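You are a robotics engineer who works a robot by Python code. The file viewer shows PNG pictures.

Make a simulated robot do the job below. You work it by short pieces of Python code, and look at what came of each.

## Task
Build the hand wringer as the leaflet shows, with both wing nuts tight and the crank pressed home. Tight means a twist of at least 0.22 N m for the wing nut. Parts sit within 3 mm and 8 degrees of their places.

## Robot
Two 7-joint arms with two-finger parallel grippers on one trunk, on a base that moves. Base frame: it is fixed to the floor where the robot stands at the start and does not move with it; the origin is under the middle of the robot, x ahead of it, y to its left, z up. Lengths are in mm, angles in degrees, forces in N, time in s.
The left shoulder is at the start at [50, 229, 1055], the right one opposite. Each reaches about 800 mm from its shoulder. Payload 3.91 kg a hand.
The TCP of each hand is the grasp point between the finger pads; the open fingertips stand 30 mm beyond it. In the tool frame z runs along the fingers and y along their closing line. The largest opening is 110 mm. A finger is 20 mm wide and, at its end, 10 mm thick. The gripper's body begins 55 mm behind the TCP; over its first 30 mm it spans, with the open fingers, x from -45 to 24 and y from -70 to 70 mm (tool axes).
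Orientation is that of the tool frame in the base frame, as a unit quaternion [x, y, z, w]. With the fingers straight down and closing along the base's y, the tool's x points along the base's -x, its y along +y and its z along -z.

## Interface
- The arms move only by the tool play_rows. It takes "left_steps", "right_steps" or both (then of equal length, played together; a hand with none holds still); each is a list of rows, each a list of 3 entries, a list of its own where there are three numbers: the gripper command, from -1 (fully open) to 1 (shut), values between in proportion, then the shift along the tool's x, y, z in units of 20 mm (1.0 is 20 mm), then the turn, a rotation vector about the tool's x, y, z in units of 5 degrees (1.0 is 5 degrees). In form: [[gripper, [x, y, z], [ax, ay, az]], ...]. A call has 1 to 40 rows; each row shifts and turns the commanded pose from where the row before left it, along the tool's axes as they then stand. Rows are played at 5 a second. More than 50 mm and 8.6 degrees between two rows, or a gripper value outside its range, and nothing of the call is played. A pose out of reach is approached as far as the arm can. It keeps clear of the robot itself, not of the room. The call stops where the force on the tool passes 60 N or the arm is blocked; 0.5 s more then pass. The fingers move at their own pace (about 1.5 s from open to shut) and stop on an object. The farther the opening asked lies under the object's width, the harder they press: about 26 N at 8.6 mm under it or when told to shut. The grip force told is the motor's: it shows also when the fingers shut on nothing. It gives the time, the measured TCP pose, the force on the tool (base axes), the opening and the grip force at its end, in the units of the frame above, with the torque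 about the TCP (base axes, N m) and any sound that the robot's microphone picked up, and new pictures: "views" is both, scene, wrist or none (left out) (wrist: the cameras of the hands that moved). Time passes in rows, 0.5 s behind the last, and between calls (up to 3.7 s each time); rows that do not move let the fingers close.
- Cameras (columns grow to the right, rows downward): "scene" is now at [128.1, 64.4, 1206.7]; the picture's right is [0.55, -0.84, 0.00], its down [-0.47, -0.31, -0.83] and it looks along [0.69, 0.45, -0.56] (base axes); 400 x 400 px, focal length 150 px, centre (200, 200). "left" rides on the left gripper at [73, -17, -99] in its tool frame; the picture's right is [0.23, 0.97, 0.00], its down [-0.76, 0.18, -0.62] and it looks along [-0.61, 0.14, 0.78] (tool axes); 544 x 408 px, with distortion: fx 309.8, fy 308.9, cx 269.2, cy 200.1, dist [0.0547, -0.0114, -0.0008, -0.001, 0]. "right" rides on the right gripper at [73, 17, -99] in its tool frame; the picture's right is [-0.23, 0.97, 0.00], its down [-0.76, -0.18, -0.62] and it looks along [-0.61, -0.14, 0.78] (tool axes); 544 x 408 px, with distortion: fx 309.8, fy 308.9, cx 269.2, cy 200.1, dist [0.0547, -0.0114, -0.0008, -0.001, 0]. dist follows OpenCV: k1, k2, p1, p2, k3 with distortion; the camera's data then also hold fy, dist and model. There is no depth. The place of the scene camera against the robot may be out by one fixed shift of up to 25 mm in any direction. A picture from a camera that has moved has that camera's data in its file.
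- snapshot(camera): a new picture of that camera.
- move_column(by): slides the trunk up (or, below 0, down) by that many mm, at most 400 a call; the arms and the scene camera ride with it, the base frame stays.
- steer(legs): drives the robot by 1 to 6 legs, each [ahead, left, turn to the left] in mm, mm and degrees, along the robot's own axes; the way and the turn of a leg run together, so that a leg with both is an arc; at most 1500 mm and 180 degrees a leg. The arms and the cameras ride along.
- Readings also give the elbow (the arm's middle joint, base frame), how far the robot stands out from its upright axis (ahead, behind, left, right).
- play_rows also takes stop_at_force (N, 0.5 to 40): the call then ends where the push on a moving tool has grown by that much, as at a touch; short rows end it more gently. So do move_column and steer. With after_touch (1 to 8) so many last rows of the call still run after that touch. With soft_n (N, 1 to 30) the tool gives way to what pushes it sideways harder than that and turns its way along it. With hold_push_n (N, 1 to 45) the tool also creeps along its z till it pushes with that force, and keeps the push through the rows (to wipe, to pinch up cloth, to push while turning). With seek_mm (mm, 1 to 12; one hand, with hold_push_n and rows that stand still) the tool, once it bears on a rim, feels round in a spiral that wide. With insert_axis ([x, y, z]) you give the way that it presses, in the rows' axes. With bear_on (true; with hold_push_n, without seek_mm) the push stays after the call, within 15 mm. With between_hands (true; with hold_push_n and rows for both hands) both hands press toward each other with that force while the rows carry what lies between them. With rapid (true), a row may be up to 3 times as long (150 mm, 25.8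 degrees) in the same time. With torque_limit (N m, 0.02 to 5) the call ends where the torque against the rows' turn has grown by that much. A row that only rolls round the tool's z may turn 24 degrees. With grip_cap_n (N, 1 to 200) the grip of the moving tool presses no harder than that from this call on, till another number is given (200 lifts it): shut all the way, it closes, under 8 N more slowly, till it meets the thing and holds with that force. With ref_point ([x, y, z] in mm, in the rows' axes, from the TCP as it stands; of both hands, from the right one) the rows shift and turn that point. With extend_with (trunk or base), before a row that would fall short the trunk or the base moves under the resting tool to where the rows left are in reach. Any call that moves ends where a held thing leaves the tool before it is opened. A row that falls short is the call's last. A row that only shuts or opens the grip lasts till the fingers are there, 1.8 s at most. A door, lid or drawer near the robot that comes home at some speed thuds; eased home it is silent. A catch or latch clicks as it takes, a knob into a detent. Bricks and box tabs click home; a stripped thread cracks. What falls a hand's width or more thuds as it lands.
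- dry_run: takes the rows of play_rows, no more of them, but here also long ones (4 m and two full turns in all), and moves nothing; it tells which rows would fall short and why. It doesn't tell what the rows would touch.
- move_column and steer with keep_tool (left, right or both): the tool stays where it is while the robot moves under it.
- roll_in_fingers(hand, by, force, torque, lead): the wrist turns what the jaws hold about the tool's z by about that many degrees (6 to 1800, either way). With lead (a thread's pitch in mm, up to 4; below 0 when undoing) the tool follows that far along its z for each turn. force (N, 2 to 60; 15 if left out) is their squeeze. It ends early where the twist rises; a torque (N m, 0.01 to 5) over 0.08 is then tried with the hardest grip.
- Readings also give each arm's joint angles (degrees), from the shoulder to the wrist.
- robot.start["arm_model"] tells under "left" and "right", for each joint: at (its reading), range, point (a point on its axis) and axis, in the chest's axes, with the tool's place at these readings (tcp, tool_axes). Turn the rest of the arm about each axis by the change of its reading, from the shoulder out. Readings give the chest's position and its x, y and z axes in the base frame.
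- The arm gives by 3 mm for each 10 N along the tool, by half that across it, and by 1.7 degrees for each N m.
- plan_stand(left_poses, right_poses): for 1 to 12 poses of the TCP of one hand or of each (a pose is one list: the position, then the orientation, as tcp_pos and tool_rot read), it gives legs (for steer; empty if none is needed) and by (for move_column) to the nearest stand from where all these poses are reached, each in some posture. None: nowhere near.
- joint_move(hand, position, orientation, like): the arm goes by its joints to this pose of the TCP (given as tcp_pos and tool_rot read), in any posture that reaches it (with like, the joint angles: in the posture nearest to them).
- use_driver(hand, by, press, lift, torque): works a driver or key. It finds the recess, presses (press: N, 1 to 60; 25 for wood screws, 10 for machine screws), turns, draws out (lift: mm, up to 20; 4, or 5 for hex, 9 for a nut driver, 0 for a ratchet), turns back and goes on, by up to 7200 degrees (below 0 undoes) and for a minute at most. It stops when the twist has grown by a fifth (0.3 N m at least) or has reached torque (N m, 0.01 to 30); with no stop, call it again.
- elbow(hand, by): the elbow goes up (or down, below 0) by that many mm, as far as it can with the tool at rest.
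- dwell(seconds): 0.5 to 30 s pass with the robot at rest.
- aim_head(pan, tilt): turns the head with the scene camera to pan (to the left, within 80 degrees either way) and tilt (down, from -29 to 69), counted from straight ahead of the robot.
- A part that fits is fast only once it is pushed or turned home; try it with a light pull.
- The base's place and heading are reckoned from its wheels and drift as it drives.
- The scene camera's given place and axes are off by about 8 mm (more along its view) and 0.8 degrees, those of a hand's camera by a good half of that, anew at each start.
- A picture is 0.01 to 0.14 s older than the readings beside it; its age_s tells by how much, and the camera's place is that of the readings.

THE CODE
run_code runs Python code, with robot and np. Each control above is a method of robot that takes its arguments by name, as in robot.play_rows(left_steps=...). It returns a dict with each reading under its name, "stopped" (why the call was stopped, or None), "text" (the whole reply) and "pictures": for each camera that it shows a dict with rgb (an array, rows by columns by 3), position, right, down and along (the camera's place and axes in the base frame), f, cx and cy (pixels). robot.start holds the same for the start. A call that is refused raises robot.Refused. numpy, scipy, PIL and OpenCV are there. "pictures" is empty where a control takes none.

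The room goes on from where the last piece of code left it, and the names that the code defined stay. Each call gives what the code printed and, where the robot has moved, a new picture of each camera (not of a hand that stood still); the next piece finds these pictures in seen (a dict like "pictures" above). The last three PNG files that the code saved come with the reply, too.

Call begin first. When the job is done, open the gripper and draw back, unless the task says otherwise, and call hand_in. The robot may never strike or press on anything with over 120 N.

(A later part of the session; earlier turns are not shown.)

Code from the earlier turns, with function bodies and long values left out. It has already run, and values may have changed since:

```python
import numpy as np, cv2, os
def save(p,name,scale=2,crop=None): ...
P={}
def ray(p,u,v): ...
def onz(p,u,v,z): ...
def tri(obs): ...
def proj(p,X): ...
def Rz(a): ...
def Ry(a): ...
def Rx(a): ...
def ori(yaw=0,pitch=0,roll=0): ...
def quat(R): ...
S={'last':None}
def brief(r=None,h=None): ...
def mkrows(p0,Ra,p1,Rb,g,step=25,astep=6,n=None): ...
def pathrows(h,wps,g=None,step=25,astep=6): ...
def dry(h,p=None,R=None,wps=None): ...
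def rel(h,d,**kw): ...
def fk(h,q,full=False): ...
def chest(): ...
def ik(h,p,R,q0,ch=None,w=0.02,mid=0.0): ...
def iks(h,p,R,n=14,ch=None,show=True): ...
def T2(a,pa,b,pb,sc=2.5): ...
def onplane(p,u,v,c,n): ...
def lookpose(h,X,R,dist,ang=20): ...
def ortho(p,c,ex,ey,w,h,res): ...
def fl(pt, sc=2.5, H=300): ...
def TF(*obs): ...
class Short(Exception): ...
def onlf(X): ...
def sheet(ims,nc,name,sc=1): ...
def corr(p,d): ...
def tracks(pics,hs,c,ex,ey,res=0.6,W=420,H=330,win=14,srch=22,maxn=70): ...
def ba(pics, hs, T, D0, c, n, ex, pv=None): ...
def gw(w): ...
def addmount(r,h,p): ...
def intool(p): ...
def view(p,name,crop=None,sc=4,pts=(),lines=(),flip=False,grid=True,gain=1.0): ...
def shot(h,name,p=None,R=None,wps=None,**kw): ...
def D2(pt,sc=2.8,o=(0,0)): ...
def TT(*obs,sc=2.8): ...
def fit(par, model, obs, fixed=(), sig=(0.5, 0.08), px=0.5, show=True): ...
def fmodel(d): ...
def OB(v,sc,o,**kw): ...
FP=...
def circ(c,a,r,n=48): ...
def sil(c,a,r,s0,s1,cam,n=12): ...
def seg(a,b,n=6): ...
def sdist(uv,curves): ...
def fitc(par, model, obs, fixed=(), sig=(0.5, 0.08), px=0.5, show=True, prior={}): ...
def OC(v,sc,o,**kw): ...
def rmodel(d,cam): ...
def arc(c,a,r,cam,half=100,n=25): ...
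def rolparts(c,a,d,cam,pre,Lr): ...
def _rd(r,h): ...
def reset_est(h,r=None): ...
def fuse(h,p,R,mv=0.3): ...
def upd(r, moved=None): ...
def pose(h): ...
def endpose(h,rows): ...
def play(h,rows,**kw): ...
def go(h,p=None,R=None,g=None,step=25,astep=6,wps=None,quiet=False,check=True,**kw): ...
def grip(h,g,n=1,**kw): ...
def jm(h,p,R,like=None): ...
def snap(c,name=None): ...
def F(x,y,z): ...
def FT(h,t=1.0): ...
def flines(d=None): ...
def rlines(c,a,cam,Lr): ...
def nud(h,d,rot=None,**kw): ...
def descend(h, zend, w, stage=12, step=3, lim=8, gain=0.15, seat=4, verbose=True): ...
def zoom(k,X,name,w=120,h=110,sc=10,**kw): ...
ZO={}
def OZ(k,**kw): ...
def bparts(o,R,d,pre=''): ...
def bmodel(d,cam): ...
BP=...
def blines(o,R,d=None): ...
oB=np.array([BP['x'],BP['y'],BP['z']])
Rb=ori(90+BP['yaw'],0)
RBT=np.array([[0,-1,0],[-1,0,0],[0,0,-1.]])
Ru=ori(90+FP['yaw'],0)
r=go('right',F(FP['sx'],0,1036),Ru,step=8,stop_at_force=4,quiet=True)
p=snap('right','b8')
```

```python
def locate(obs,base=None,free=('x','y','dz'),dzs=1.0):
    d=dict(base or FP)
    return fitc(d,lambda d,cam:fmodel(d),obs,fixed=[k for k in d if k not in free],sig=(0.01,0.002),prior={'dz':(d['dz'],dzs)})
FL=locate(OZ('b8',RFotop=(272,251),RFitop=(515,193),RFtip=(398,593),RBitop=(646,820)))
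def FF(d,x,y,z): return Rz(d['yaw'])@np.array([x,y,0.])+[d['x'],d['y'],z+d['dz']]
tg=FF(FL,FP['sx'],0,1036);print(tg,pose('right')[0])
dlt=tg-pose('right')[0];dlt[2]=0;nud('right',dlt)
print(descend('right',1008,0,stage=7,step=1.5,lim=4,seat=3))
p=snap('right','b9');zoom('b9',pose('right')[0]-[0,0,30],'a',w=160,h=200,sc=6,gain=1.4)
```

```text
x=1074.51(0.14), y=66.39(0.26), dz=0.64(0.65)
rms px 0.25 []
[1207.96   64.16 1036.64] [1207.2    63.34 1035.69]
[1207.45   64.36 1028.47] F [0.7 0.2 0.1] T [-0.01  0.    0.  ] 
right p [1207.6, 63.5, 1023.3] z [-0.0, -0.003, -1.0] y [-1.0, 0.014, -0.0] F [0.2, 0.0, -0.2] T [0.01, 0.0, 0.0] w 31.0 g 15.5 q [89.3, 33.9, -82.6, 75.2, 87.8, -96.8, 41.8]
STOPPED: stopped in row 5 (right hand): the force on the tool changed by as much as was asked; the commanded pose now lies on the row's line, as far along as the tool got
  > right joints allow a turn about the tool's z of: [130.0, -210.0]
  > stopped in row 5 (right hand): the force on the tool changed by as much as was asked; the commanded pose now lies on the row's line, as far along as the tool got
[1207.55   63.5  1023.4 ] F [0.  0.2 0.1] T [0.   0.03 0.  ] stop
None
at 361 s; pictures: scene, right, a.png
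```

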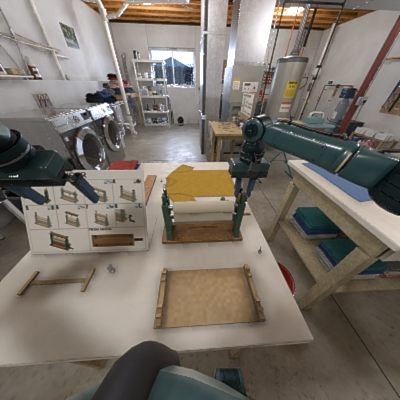

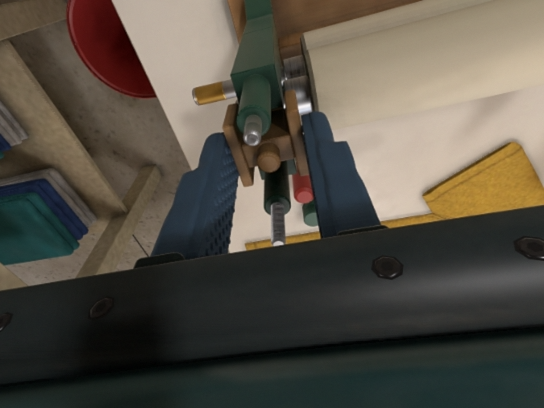

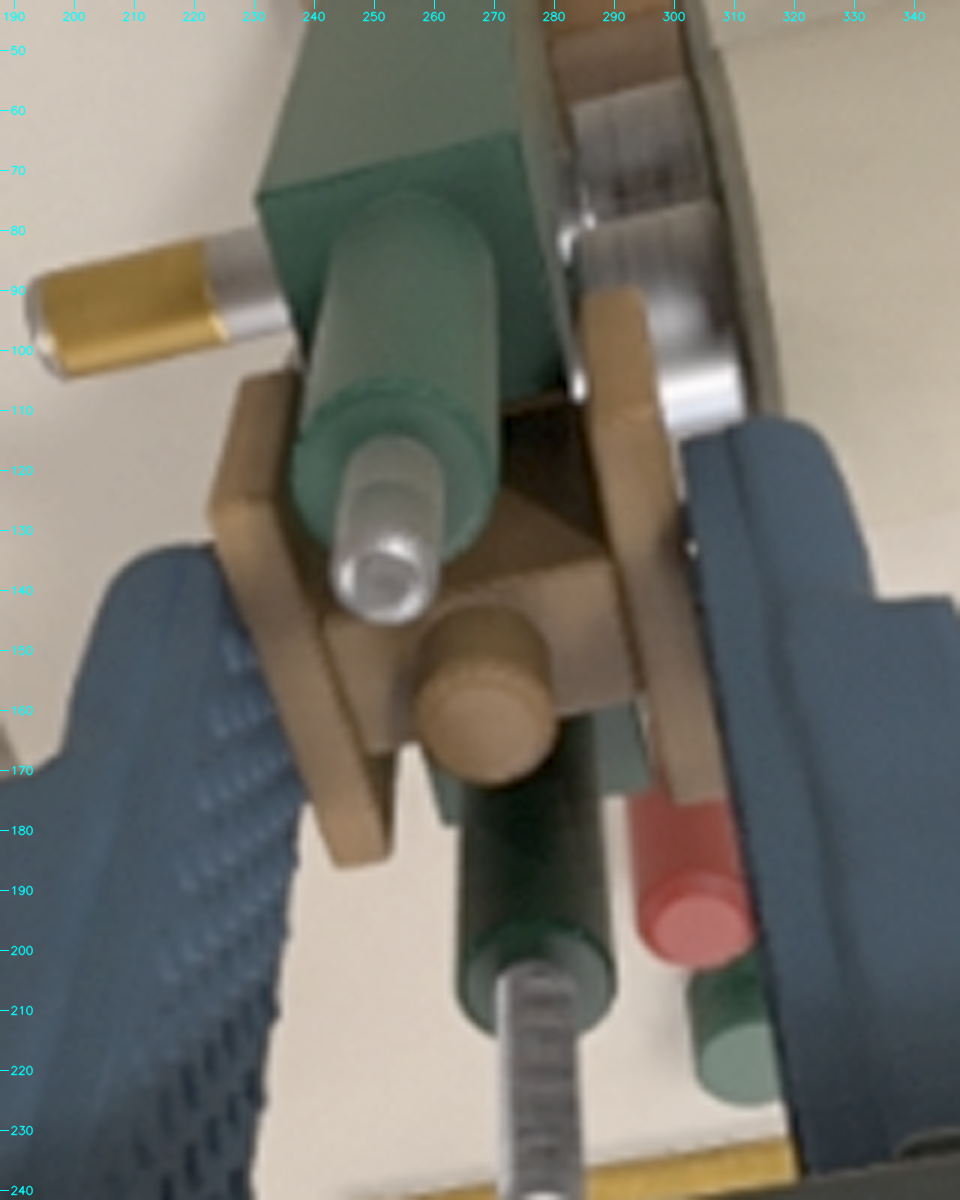

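```python
FL2=locate(OZ('b9',RFotop=(256,198),RFitop=(515,132),RFtip=(386,577),RBitop=(655,788),RBotop=(440,828)),base=FL,dzs=0.5)
pr,Rr=pose('right');print('offset',FF(FL2,FP['sx'],0,1023)-(pr+Rr@[0,0,40]),Rr[:,2],Rr[:,1])
for i in range(2):
    nud('right',[0,0,-0.8]);print(FT('right'),pose('right')[0])
```

```text
x=1074.69(0.12), y=65.17(0.19), dz=0.45(0.39)
rms px 0.37 []
offset [ 0.59 -0.26 39.97] [-0. -0. -1.] [-1.    0.02  0.  ]
(array([-0.1, -0.7,  0.1]), array([-0.01, -0.01,  0.  ])) [1207.61   63.43 1022.87]
(array([ 0.4,  0.9, -0.4]), array([ 0.05, -0.04,  0.03])) [1207.46   63.51 1021.91]
at 364 s; pictures: scene
```

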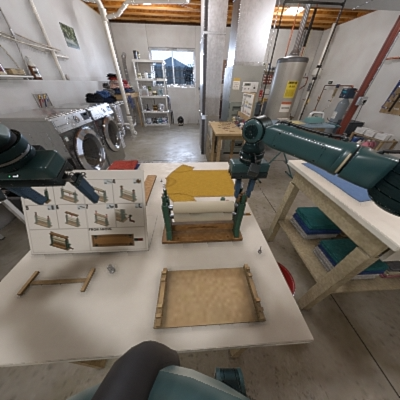

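```python
nud('right',[0.5,0,0])
print(descend('right',1006,0,stage=4,step=1,lim=6,seat=3))
if pose('right')[0][2]<1007: print(descend('right',999,0,stage=1.5,step=0.75,lim=6,seat=2.5))
p=snap('right','b9');zoom('b9',pose('right')[0]-[0,0,30],'a',w=160,h=200,sc=6,gain=1.4)
```

```text
[1208.05   63.51 1017.9 ] F [-0.4  0.   0.4] T [ 0.04 -0.04  0.01] 
[1208.09   63.51 1013.7 ] F [-0.5 -0.5  0.3] T [ 0.01  0.02 -0.03] 
[1208.14   63.64 1009.93] F [-0.1  0.5  0.1] T [0.04 0.01 0.02] 
[1208.19   63.65 1005.98] F [-0.8  0.6 -0.1] T [ 0.   -0.01 -0.02] 
False
[1208.22   63.67 1004.59] F [0.3 0.  2. ] T [0.01 0.03 0.  ] 
[1208.24   63.65 1003.55] F [1.  0.3 4.4] T [-0.01 -0.02 -0.01] 
True
at 374 s; pictures: scene, right, a.png
```

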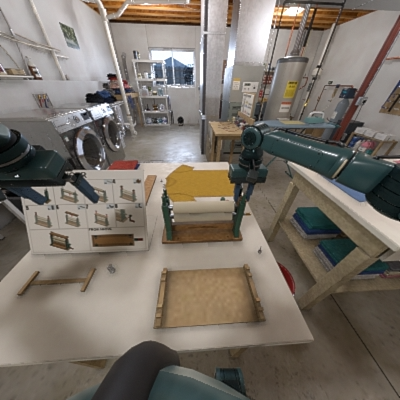

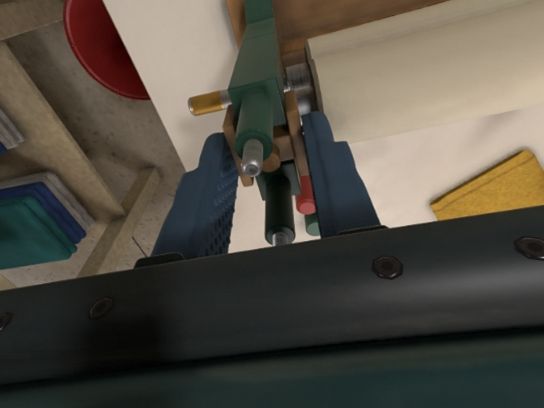

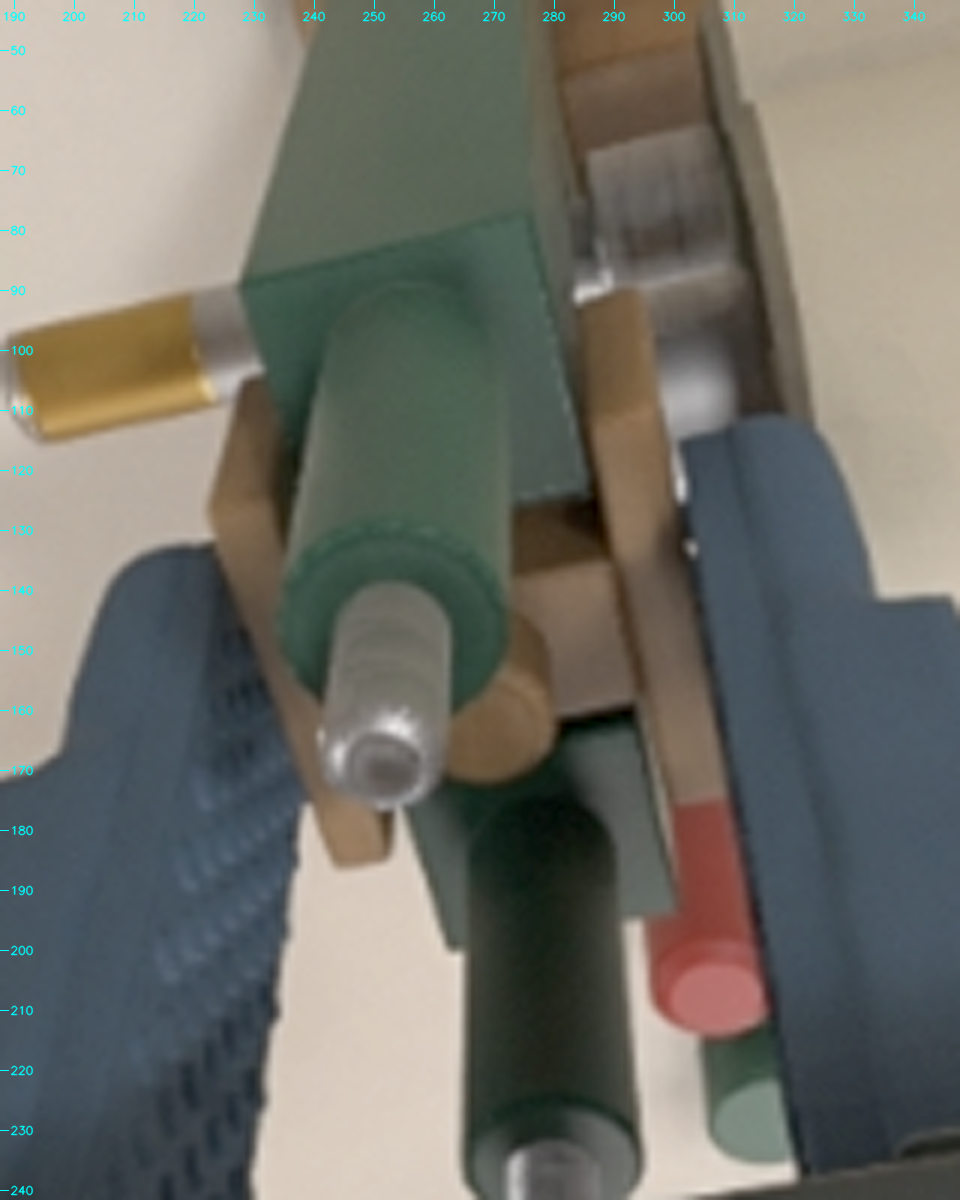

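```python
grip('right',gw(42),3)
p=snap('right','b10')
rel('right',[0,0,95],step=12,quiet=True)
R=ori(180,50)
shot('right','b11',wps=[([1290,50,1100],ori(140,15)),(lookpose('right',F(140,0,965),R,215),R)],g=-1);brief(h='right')
zoom('b11',F(140,0,965),'a',w=160,h=200,sc=6,gain=1.4,lines=blines(F(FP['sx'],0,983),Rz(FP['yaw']+90)@Rz(-90)))
zoom('b10',F(133,0,985),'b',w=160,h=200,sc=6,gain=1.4)
```

```text
right p [1290.5, 55.7, 1028.5] z [-0.768, 0.0, -0.641] y [0.003, -1.0, -0.004] F [0.7, -0.2, 0.0] T [0.0, -0.05, 0.0] w 109.5 g 0.1 q [71.5, 51.6, -61.8, 64.2, 123.2, -87.8, -79.3]
at 382 s; pictures: scene, right, a.png, b.png
```

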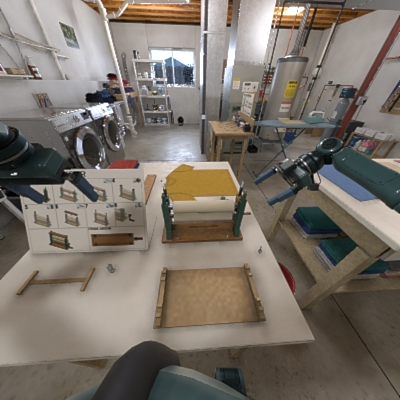

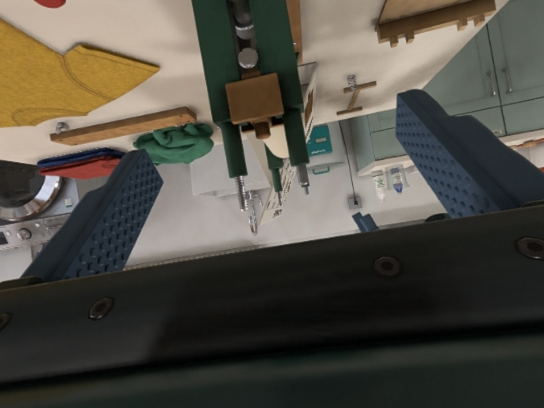

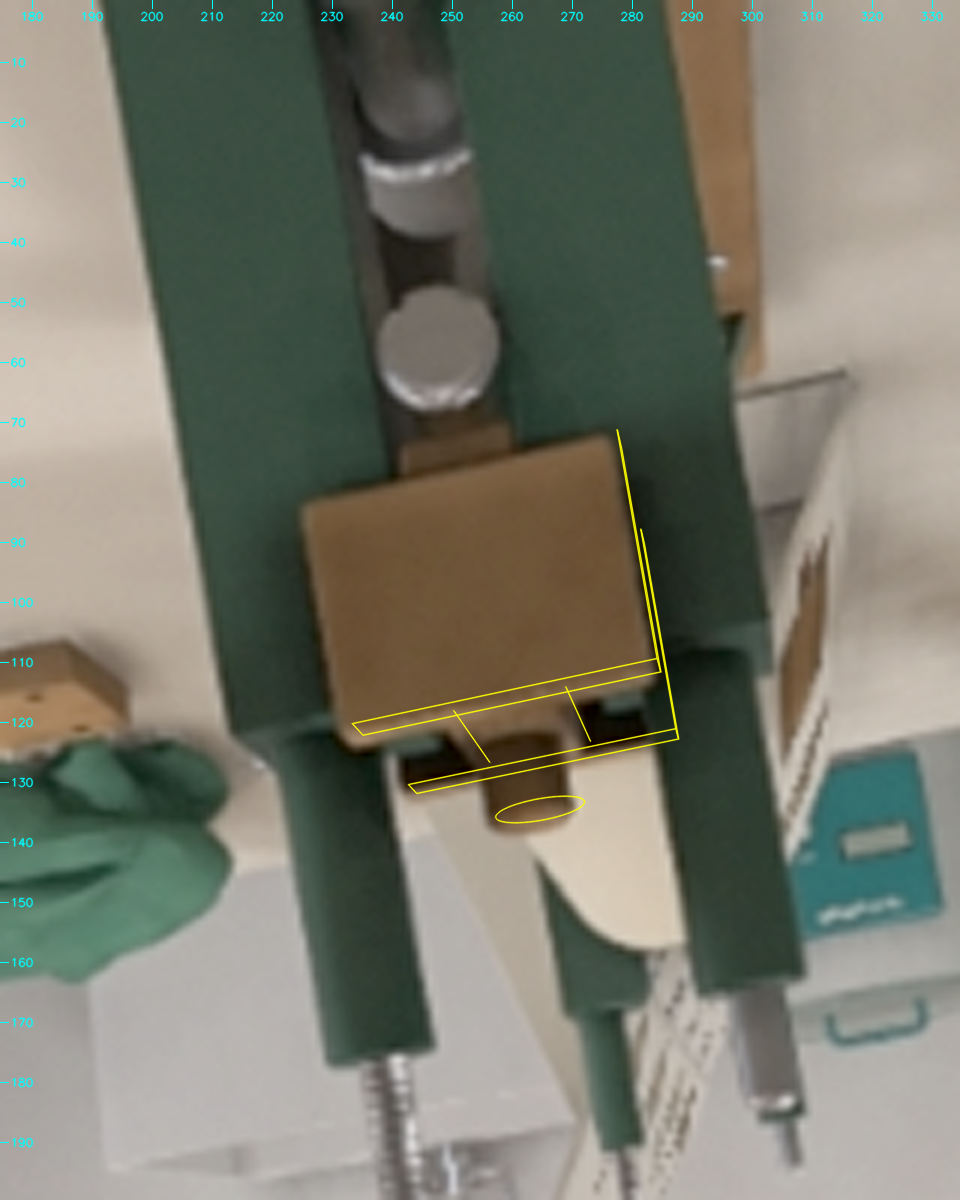

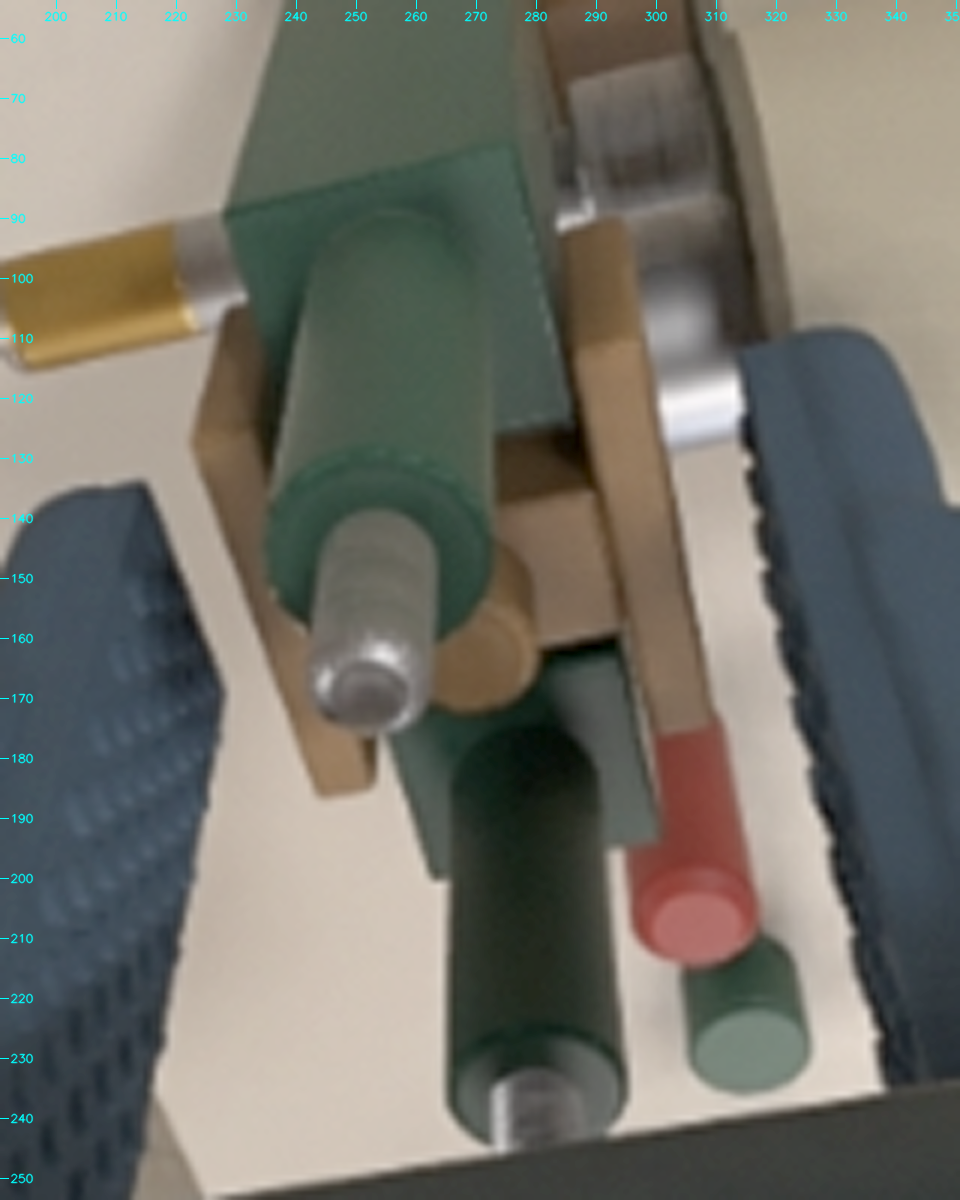

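```python
go('right',wps=[([1300,-50,1100],ori(140,20)),([1250,-130,1190],ori(90,0))],quiet=True)
r=upd(robot.aim_head(pan=-45,tilt=35));P['s8']=r['pictures']['scene']
view(P['s8'],'a',None,3)
R=ori(50,0)
shot('right','m1',[1420,-150,1180],R)
view(P['m1'],'b',(0,0,544,290),2.8)
```

```text
at 390 s; pictures: scene, right, a.png, b.png
```

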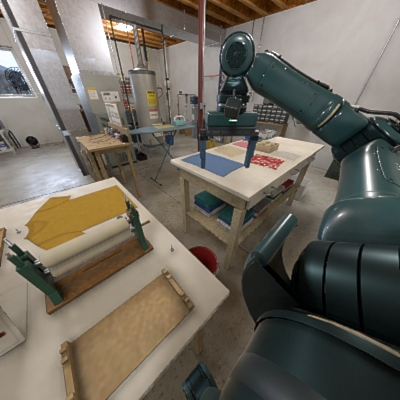

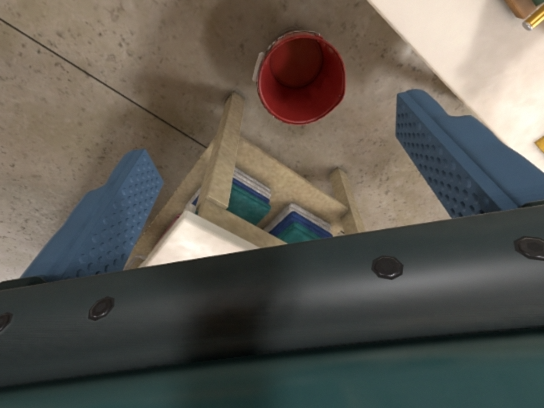

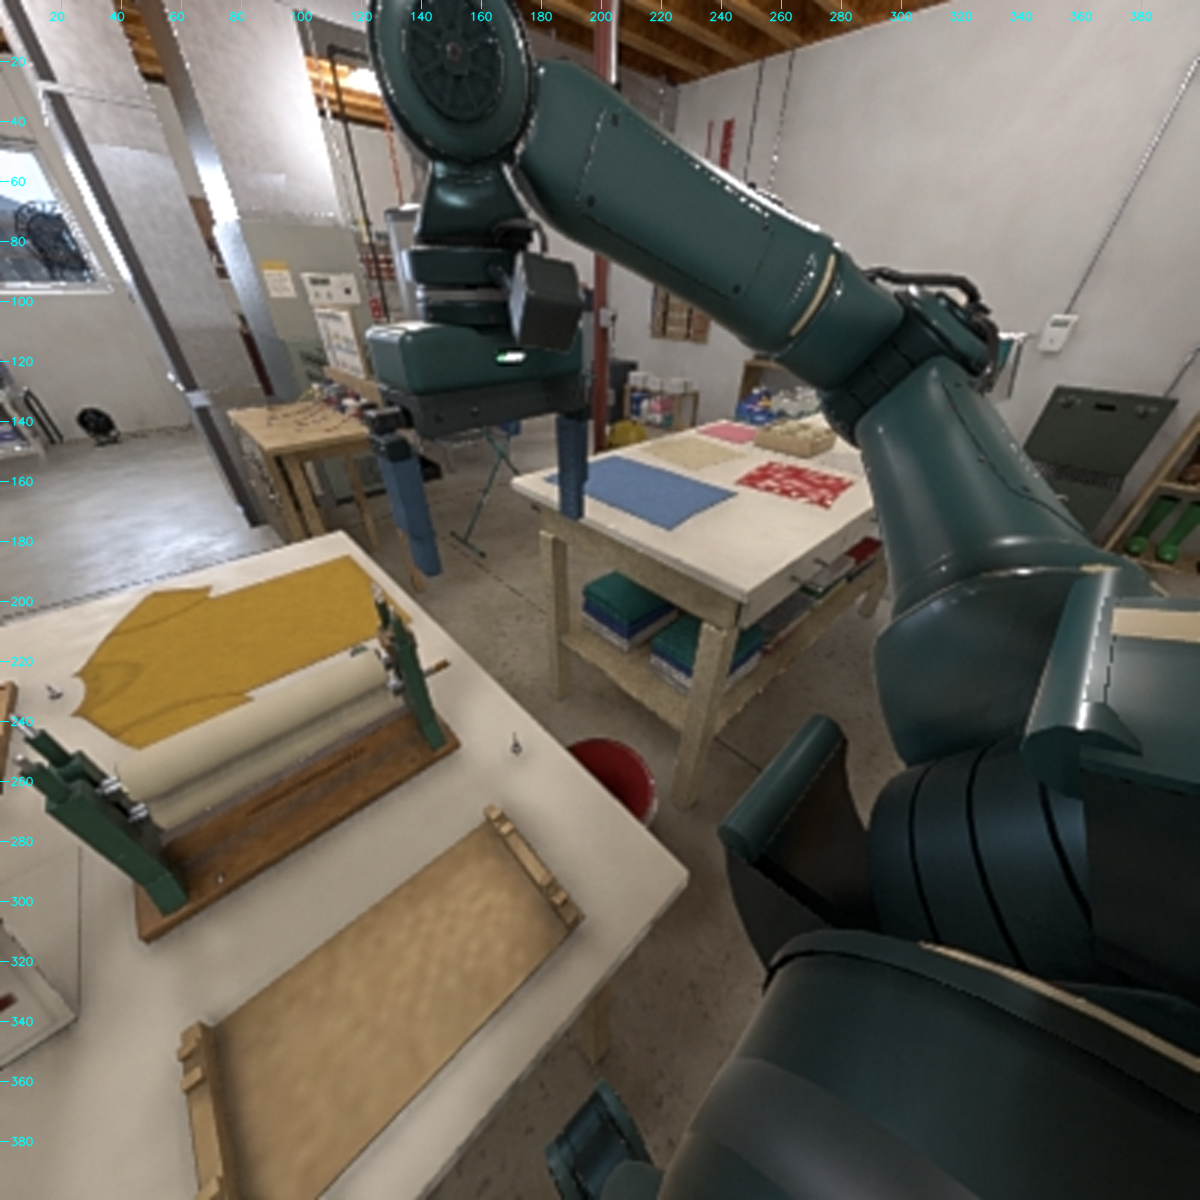

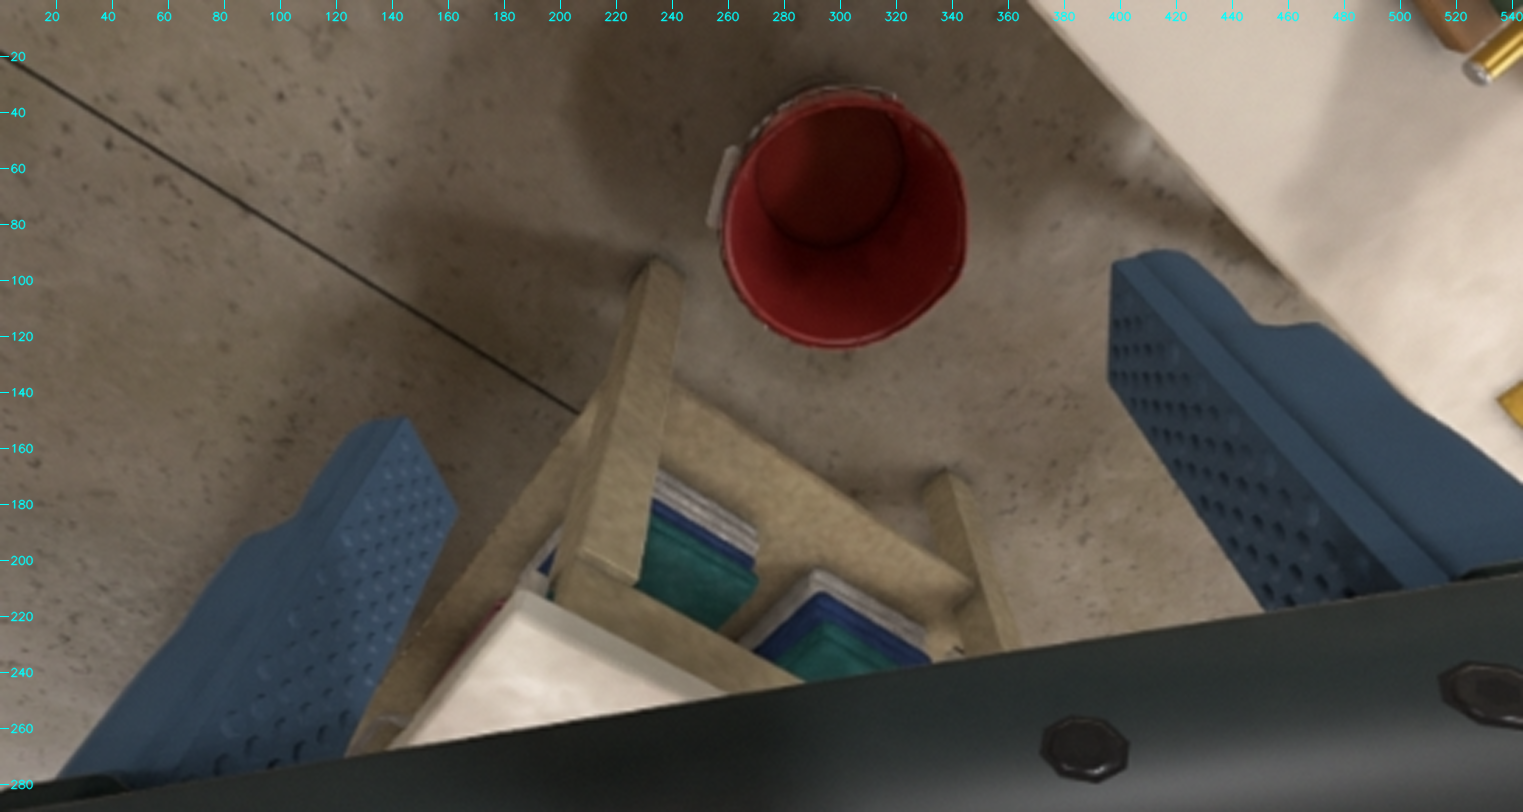

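```python
m=P['m1']
print('bucket floor',onz(m,*D2((830,170)),0),'rim',[onz(m,*D2(p_),280) for p_ in((722,220),(968,220),(845,348),(845,92))])
print('leg1',onz(m,*D2((657,262)),0),'leg2',onz(m,*D2((948,470)),0))
print('top corner',tri([(m,*D2((518,598))),(P['s8'],747/3,597/3)]))
print('table edge',onz(m,*D2((1030,0)),802),onz(m,*D2((1280,275)),802))
print('table corner',onz(P['b5'],113,58,802),onz(P['b7'],125,52,802))
for k in ('s7',):
    print('own leg',onz(P['s6'],730/3,945/3,0),onz(P['s6'],400/3,932/3,0))
print('leg from above',onz(P['b2'],133,85,0))
```

```text
bucket floor [1572.87   94.58    0.  ] rim [array([1638.48,  -30.96,  280.  ]), array([1476.08,  188.53,  280.  ]), array([1672.31,  177.54,  280.  ]), array([1461.87,   -2.81,  280.  ])]
leg1 [1821.33  -28.23    0.  ] leg2 [1825.37  572.19    0.  ]
top corner (array([1739.74,  -95.25,  869.61]), [1.4, 1.4])
table edge [1333.68  -57.16  802.  ] [1339.19  148.05  802.  ]
table corner [1323.01 -290.32  802.  ] [1324.06 -289.69  802.  ]
own leg [1240.37 -230.18    0.  ] [ 446.6  -203.31    0.  ]
leg from above [1842.35  -29.69   -0.  ]
at 390 s; pictures: none, as the robot has not moved
```

```python
def steer(legs,**kw):
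    r=upd(robot.steer(legs=[[float(x) for x in l] for l in legs],**kw),'all');print('base',r['robot x, y, heading'],'chest',r['chest position'],r['stopped']);return r
def RB(x,y,z):
    c,C=chest();return C@np.array([x,y,0.])+[c[0],c[1],z]
def head():
    c,C=chest();return np.degrees(np.arctan2(C[1,0],C[0,0]))
def legto(x,y,hd=None):
    c,C=chest();d=C.T@np.array([x-c[0],y-c[1],0]);return [d[0],d[1],0]
def travel(h,z=1195):
    return go(h,RB(400,250 if h=='left' else -250,z),ori(head(),0),quiet=True)
travel('right');travel('left');brief()
m=P['s6'];print([onz(m,u/3,v/3,0) for u,v in((135,742),(237,632),(135,630),(275,590))])
upd(robot.aim_head(pan=0,tilt=40))
steer([legto(1002,-660),[0,0,-90]])
steer([legto(60,-650)])
```

```text
left p [753.6, -90.9, 1194.6] z [0.004, 0.001, -1.0] y [-1.0, 0.003, -0.004] F [0.6, -0.5, -0.4] T [0.01, 0.0, -0.01] w 109.9 g 0.1 q [107.5, 53.0, -73.8, 104.6, 109.5, -115.6, 57.6]
right p [1251.3, -93.8, 1194.3] z [0.007, 0.001, -1.0] y [-1.0, 0.001, -0.007] F [-1.3, 0.0, -0.5] T [0.0, 0.02, 0.03] w 109.5 g 0.0 q [135.9, 52.4, -110.3, 105.2, 120.1, -99.7, 50.4]
  > left joints allow a turn about the tool's z of: [230.0, -120.0]
[array([-607.74,  318.57,    0.  ]), array([-593.59,  841.44,    0.  ]), array([-1031.96,   854.18,     0.  ]), array([-590.38, 1124.12,    0.  ])]
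base [1000.9, -665.0, 1.5] chest [1001.9, -662.9, 1183.5] None
base [82.8, -649.9, 1.9] chest [82.2, -649.7, 1182.2] None
at 405 s; pictures: scene, right, left
```

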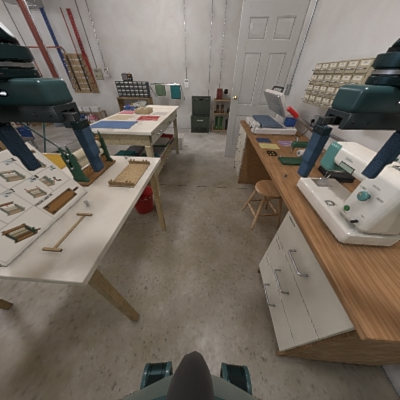

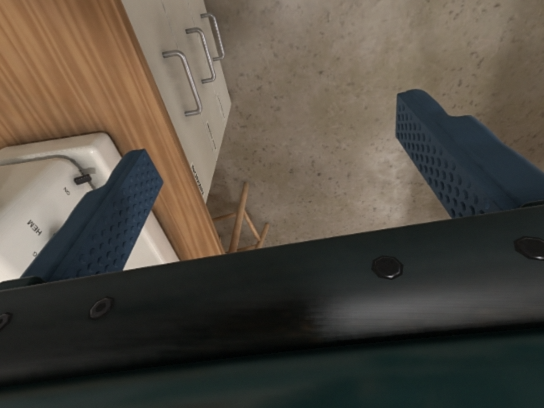

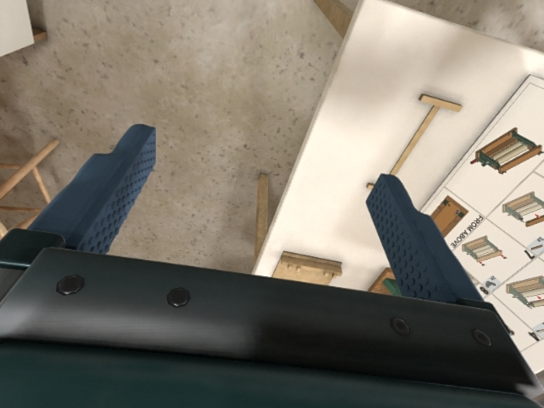

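```python
steer([legto(70,590)])
R=ori(0,0)
shot('right','c0',[470,430,1130],R)
view(P['c0'],'a',(0,0,544,290),2.8,pts=[[476,466,833]])
```

```text
base [38.6, 605.8, 3.5] chest [39.3, 607.6, 1182.9] None
at 418 s; pictures: scene, right, left, a.png
```

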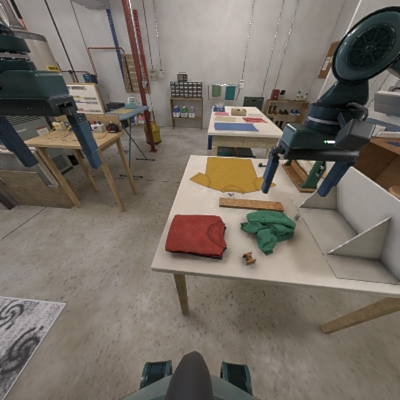

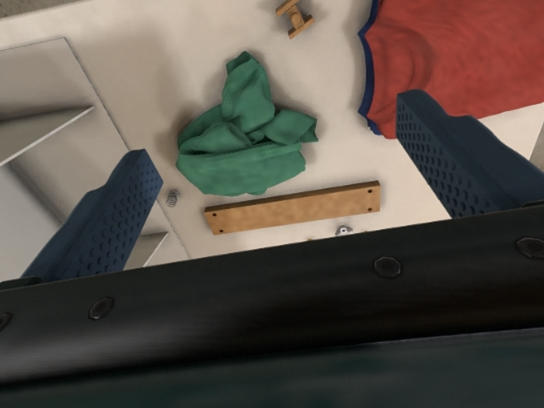

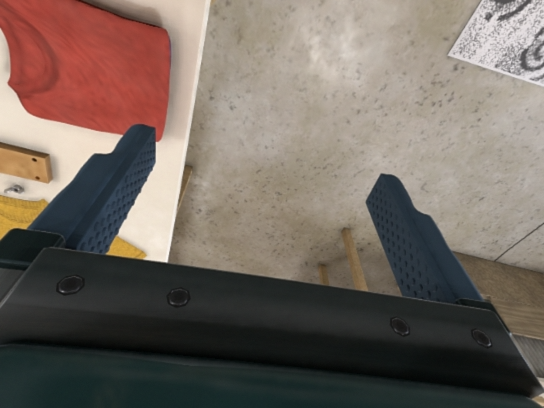

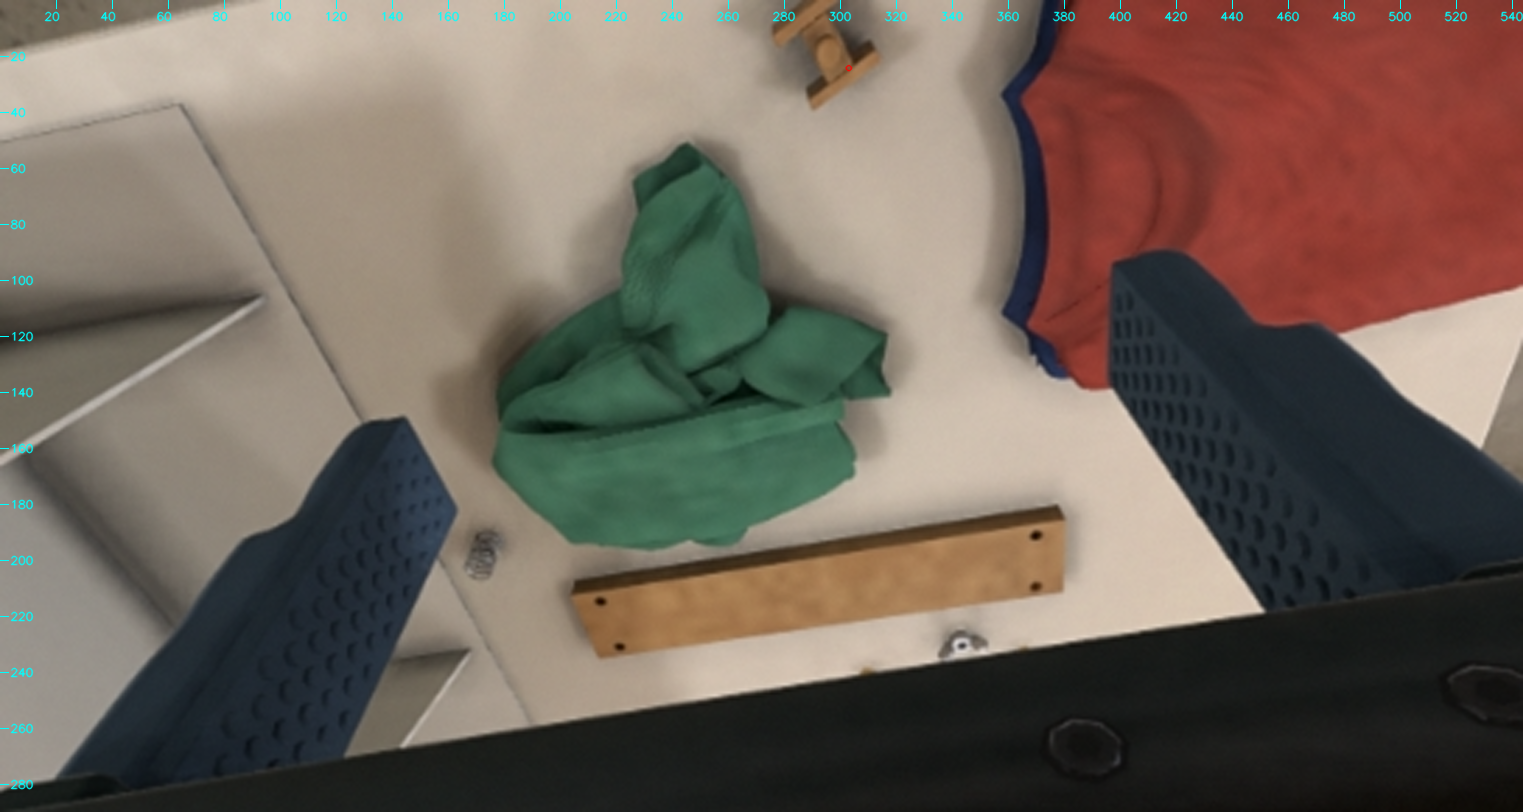

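```python
X=onz(P['c0'],*D2((827,48)),837);X[2]=828;print(X)
R=ori(25,-5);shot('right','c1',lookpose('right',X,R,210,ang=22),R)
R=ori(110,0);shot('right','c2',wps=[(X+[0,0,130],ori(70,0)),(X+[0,0,75],R)]);brief(h='right')
zoom('c1',X,'a',gain=1.2);zoom('c2',X,'b',gain=1.2)
```

```text
[466.9  458.79 828.  ]
right p [466.3, 459.7, 903.9] z [0.001, 0.002, -1.0] y [-0.939, -0.344, -0.002] F [0.4, -0.4, -0.5] T [0.01, -0.05, -0.01] w 109.5 g 0.1 q [101.7, 41.0, -119.6, 110.9, 90.6, -66.4, -39.0]
at 424 s; pictures: scene, right, a.png, b.png
```

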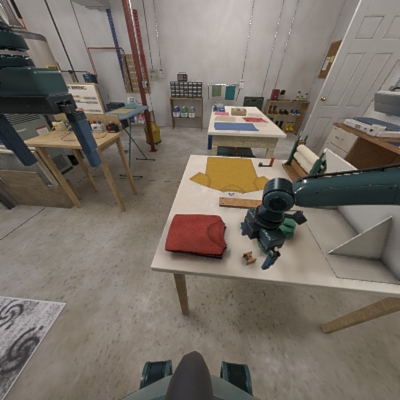

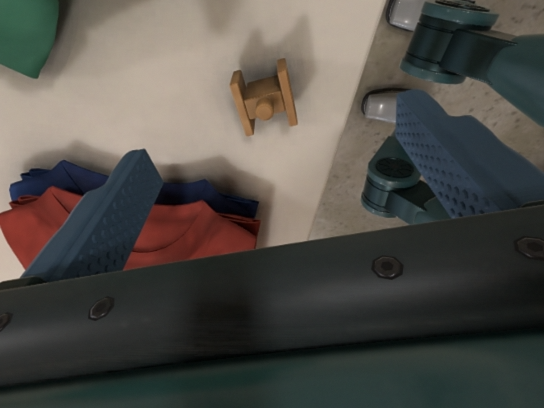

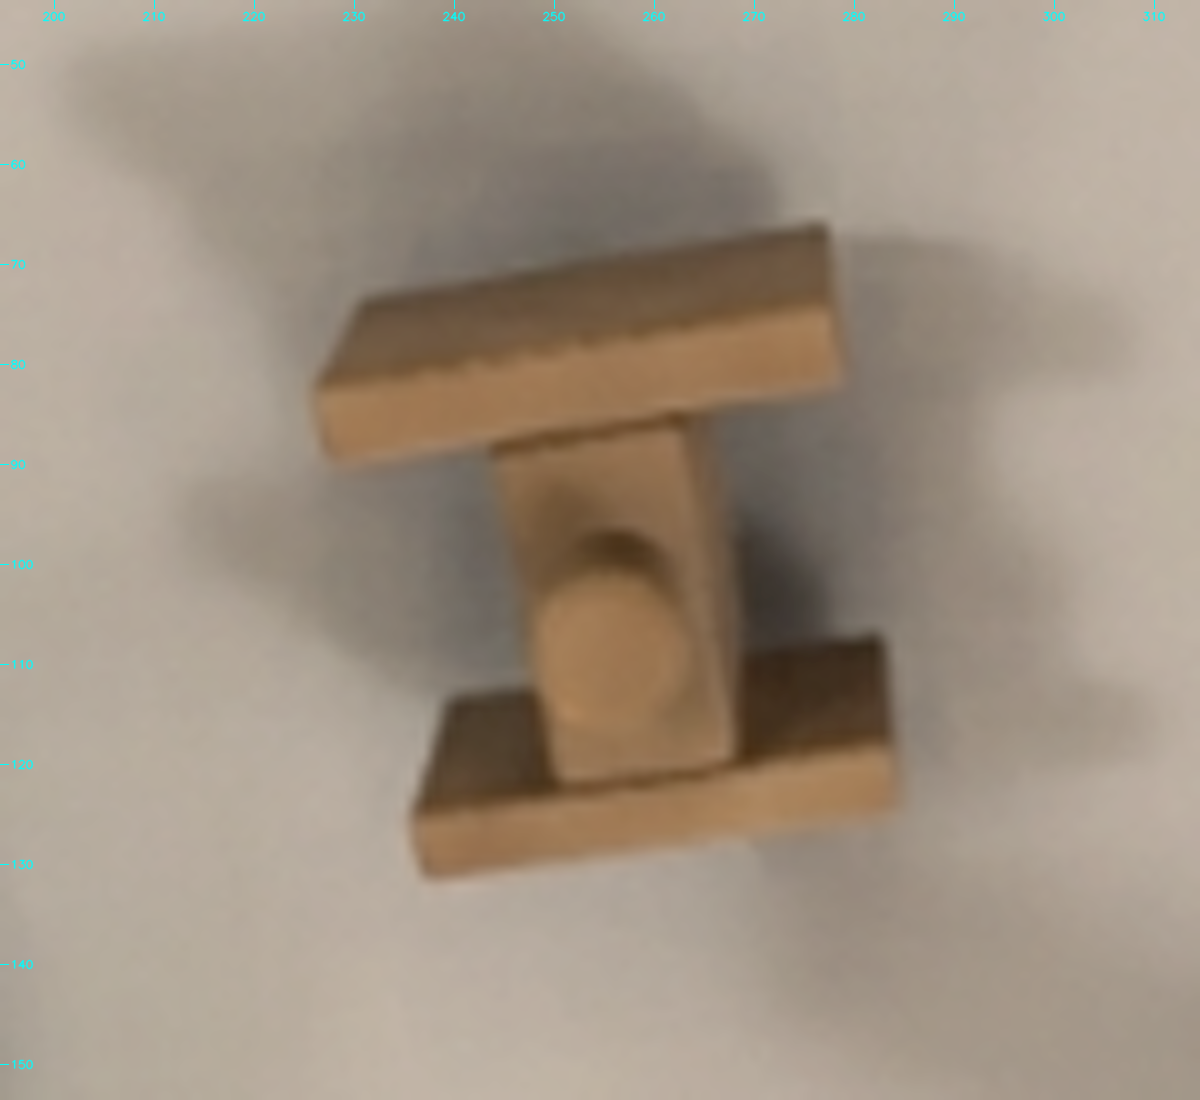

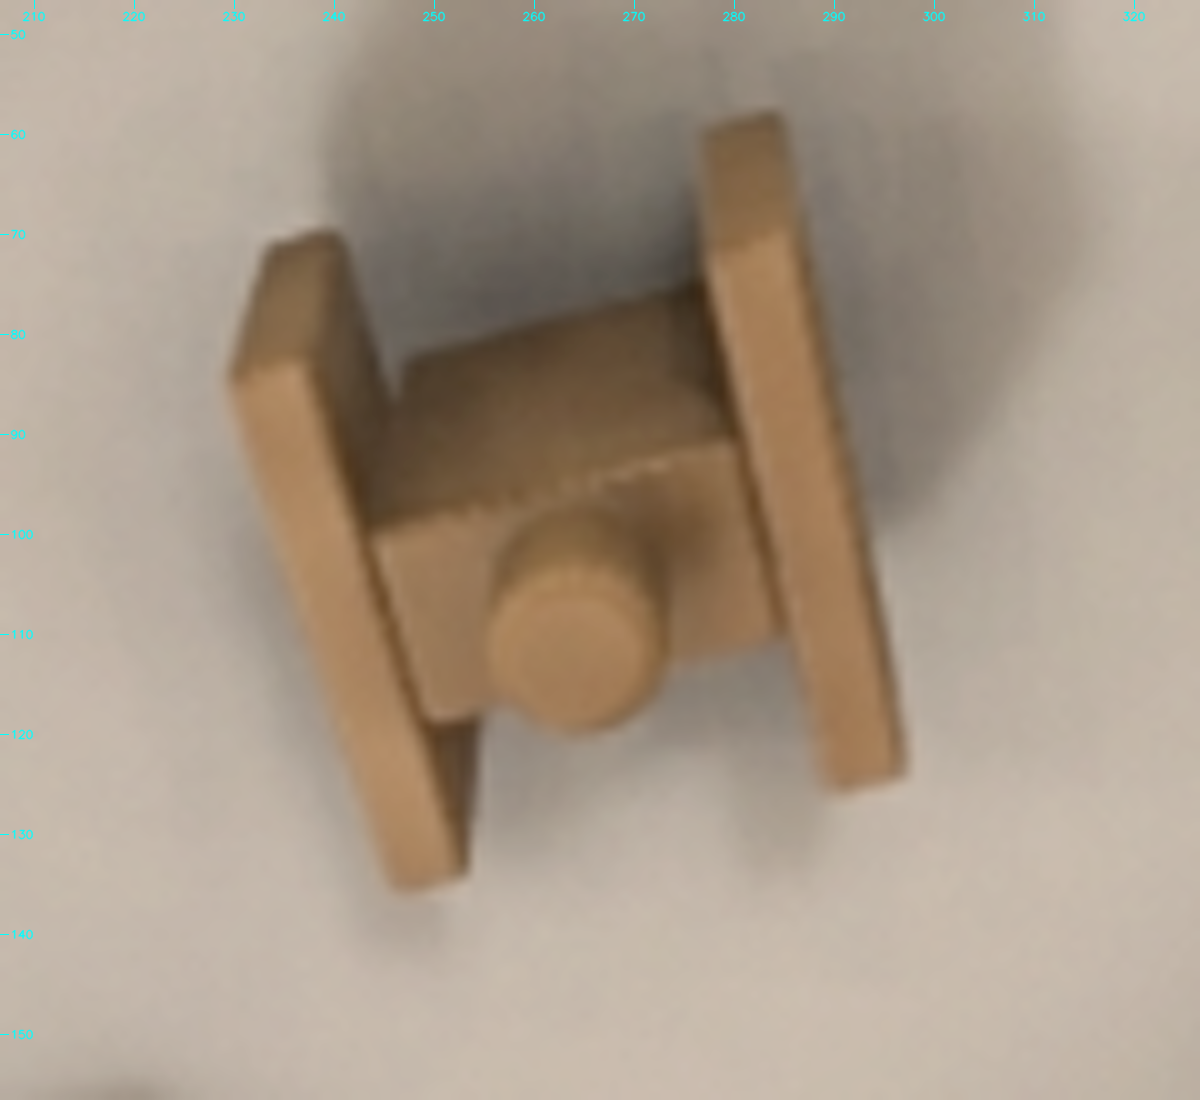

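```python
obs=OZ('c1',NAot=(312,387),NBot=(832,305),NAit=(330,465),NBit=(847,383),NAob=(361,298),NBob=(828,221),PAit=(412,815),PBit=(894,745),PAot=(423,882),PBot=(903,806),PAib=(450,698),PBib=(885,634),peg=(612,648))
obs+=OZ('c2',PAot=(227,378),PAit=(308,358),PAob=(267,245),PAib=(337,228),PBot=(393,893),PBit=(469,877),NAit=(710,253),NAot=(799,232),NAib=(702,127),NAob=(780,109),NBit=(829,798),NBot=(910,777),peg=(576,652))
d=dict(BP);d.update(x=467,y=459,yaw=20)
B2=fitc(d,bmodel,obs,fixed=[k for k in d if k not in('x','y','z','yaw')])
oB=np.array([B2['x'],B2['y'],B2['z']]);Rb=ori(90+B2['yaw'],0)
shot('right','c3',oB+[0,0,50],Rb,g=gw(50))
zoom('c3',oB,'a',w=200,h=140,sc=6,lines=blines(oB,Rz(B2['yaw'])))
```

```text
x=468.69(0.43), y=459.72(0.42), z=829.41(0.65), yaw=20.91(0.19)
rms px 0.21 []
at 427 s; pictures: scene, right, a.png
```

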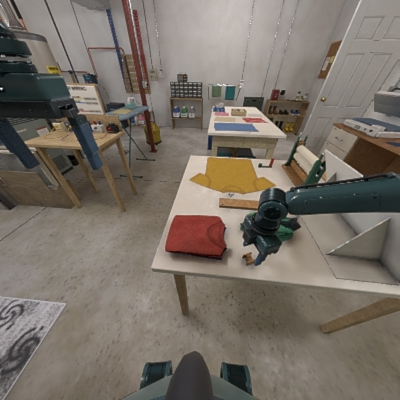

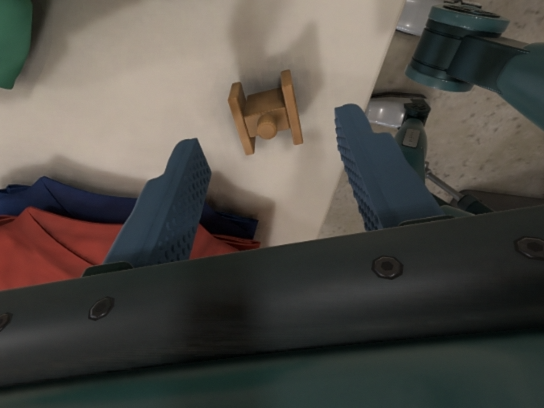

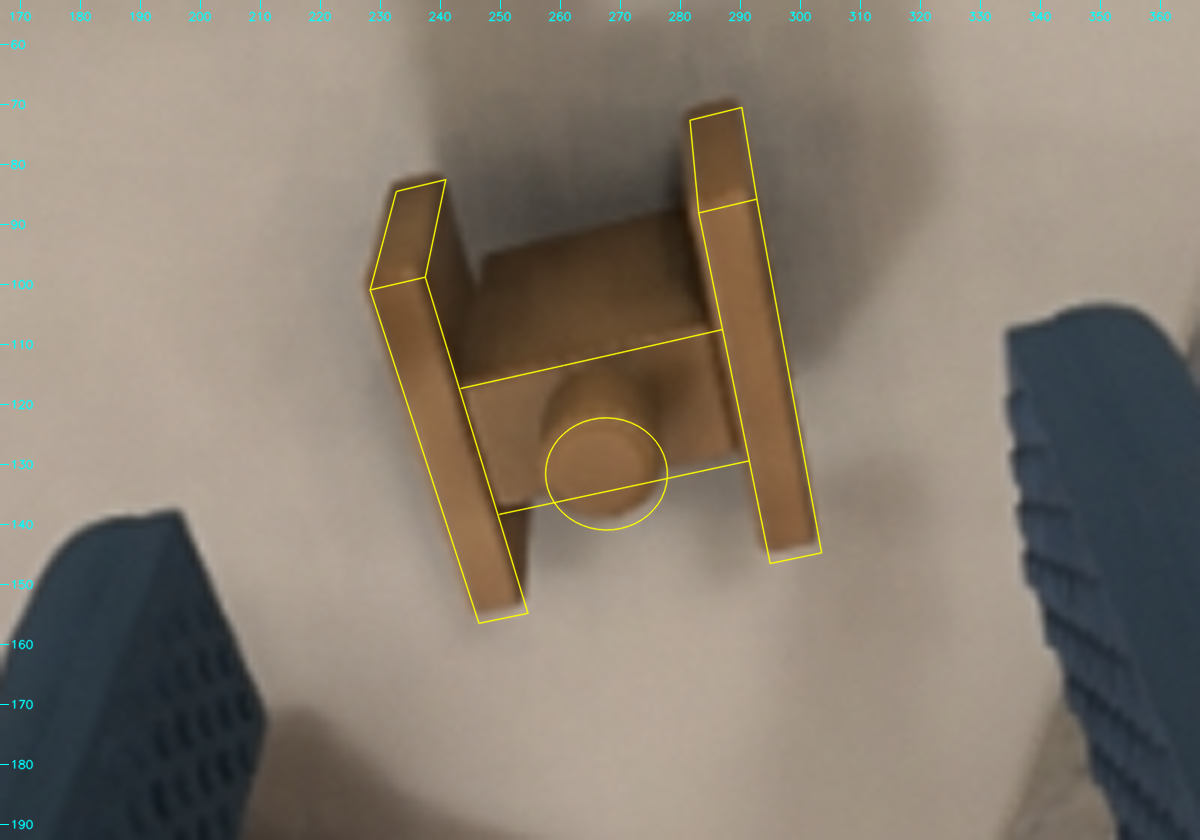

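```python
tg=oB+Rb@[0.5,-0.2,0]+[0,0,21.2]
r=go('right',tg,Rb,step=5,stop_at_force=6,quiet=True);assert not r['stopped']
grip('right',1,4,grip_cap_n=15);print(FT('right'),S['last']['right_width'],S['last']['right_finger_force'])
rel('right',[0,0,60],step=10,quiet=True)
p=snap('right','c4');P['c4t']=intool(p)
zoom('c4t',[0,0,22],'a',w=160,h=130,sc=8,lines=blines([0,0,22],RBT),gain=1.2)
```

```text
(array([0.2, 0. , 0.2]), array([-0.01, -0.01, -0.04])) 31.2 15.4
at 433 s; pictures: scene, right, a.png
```

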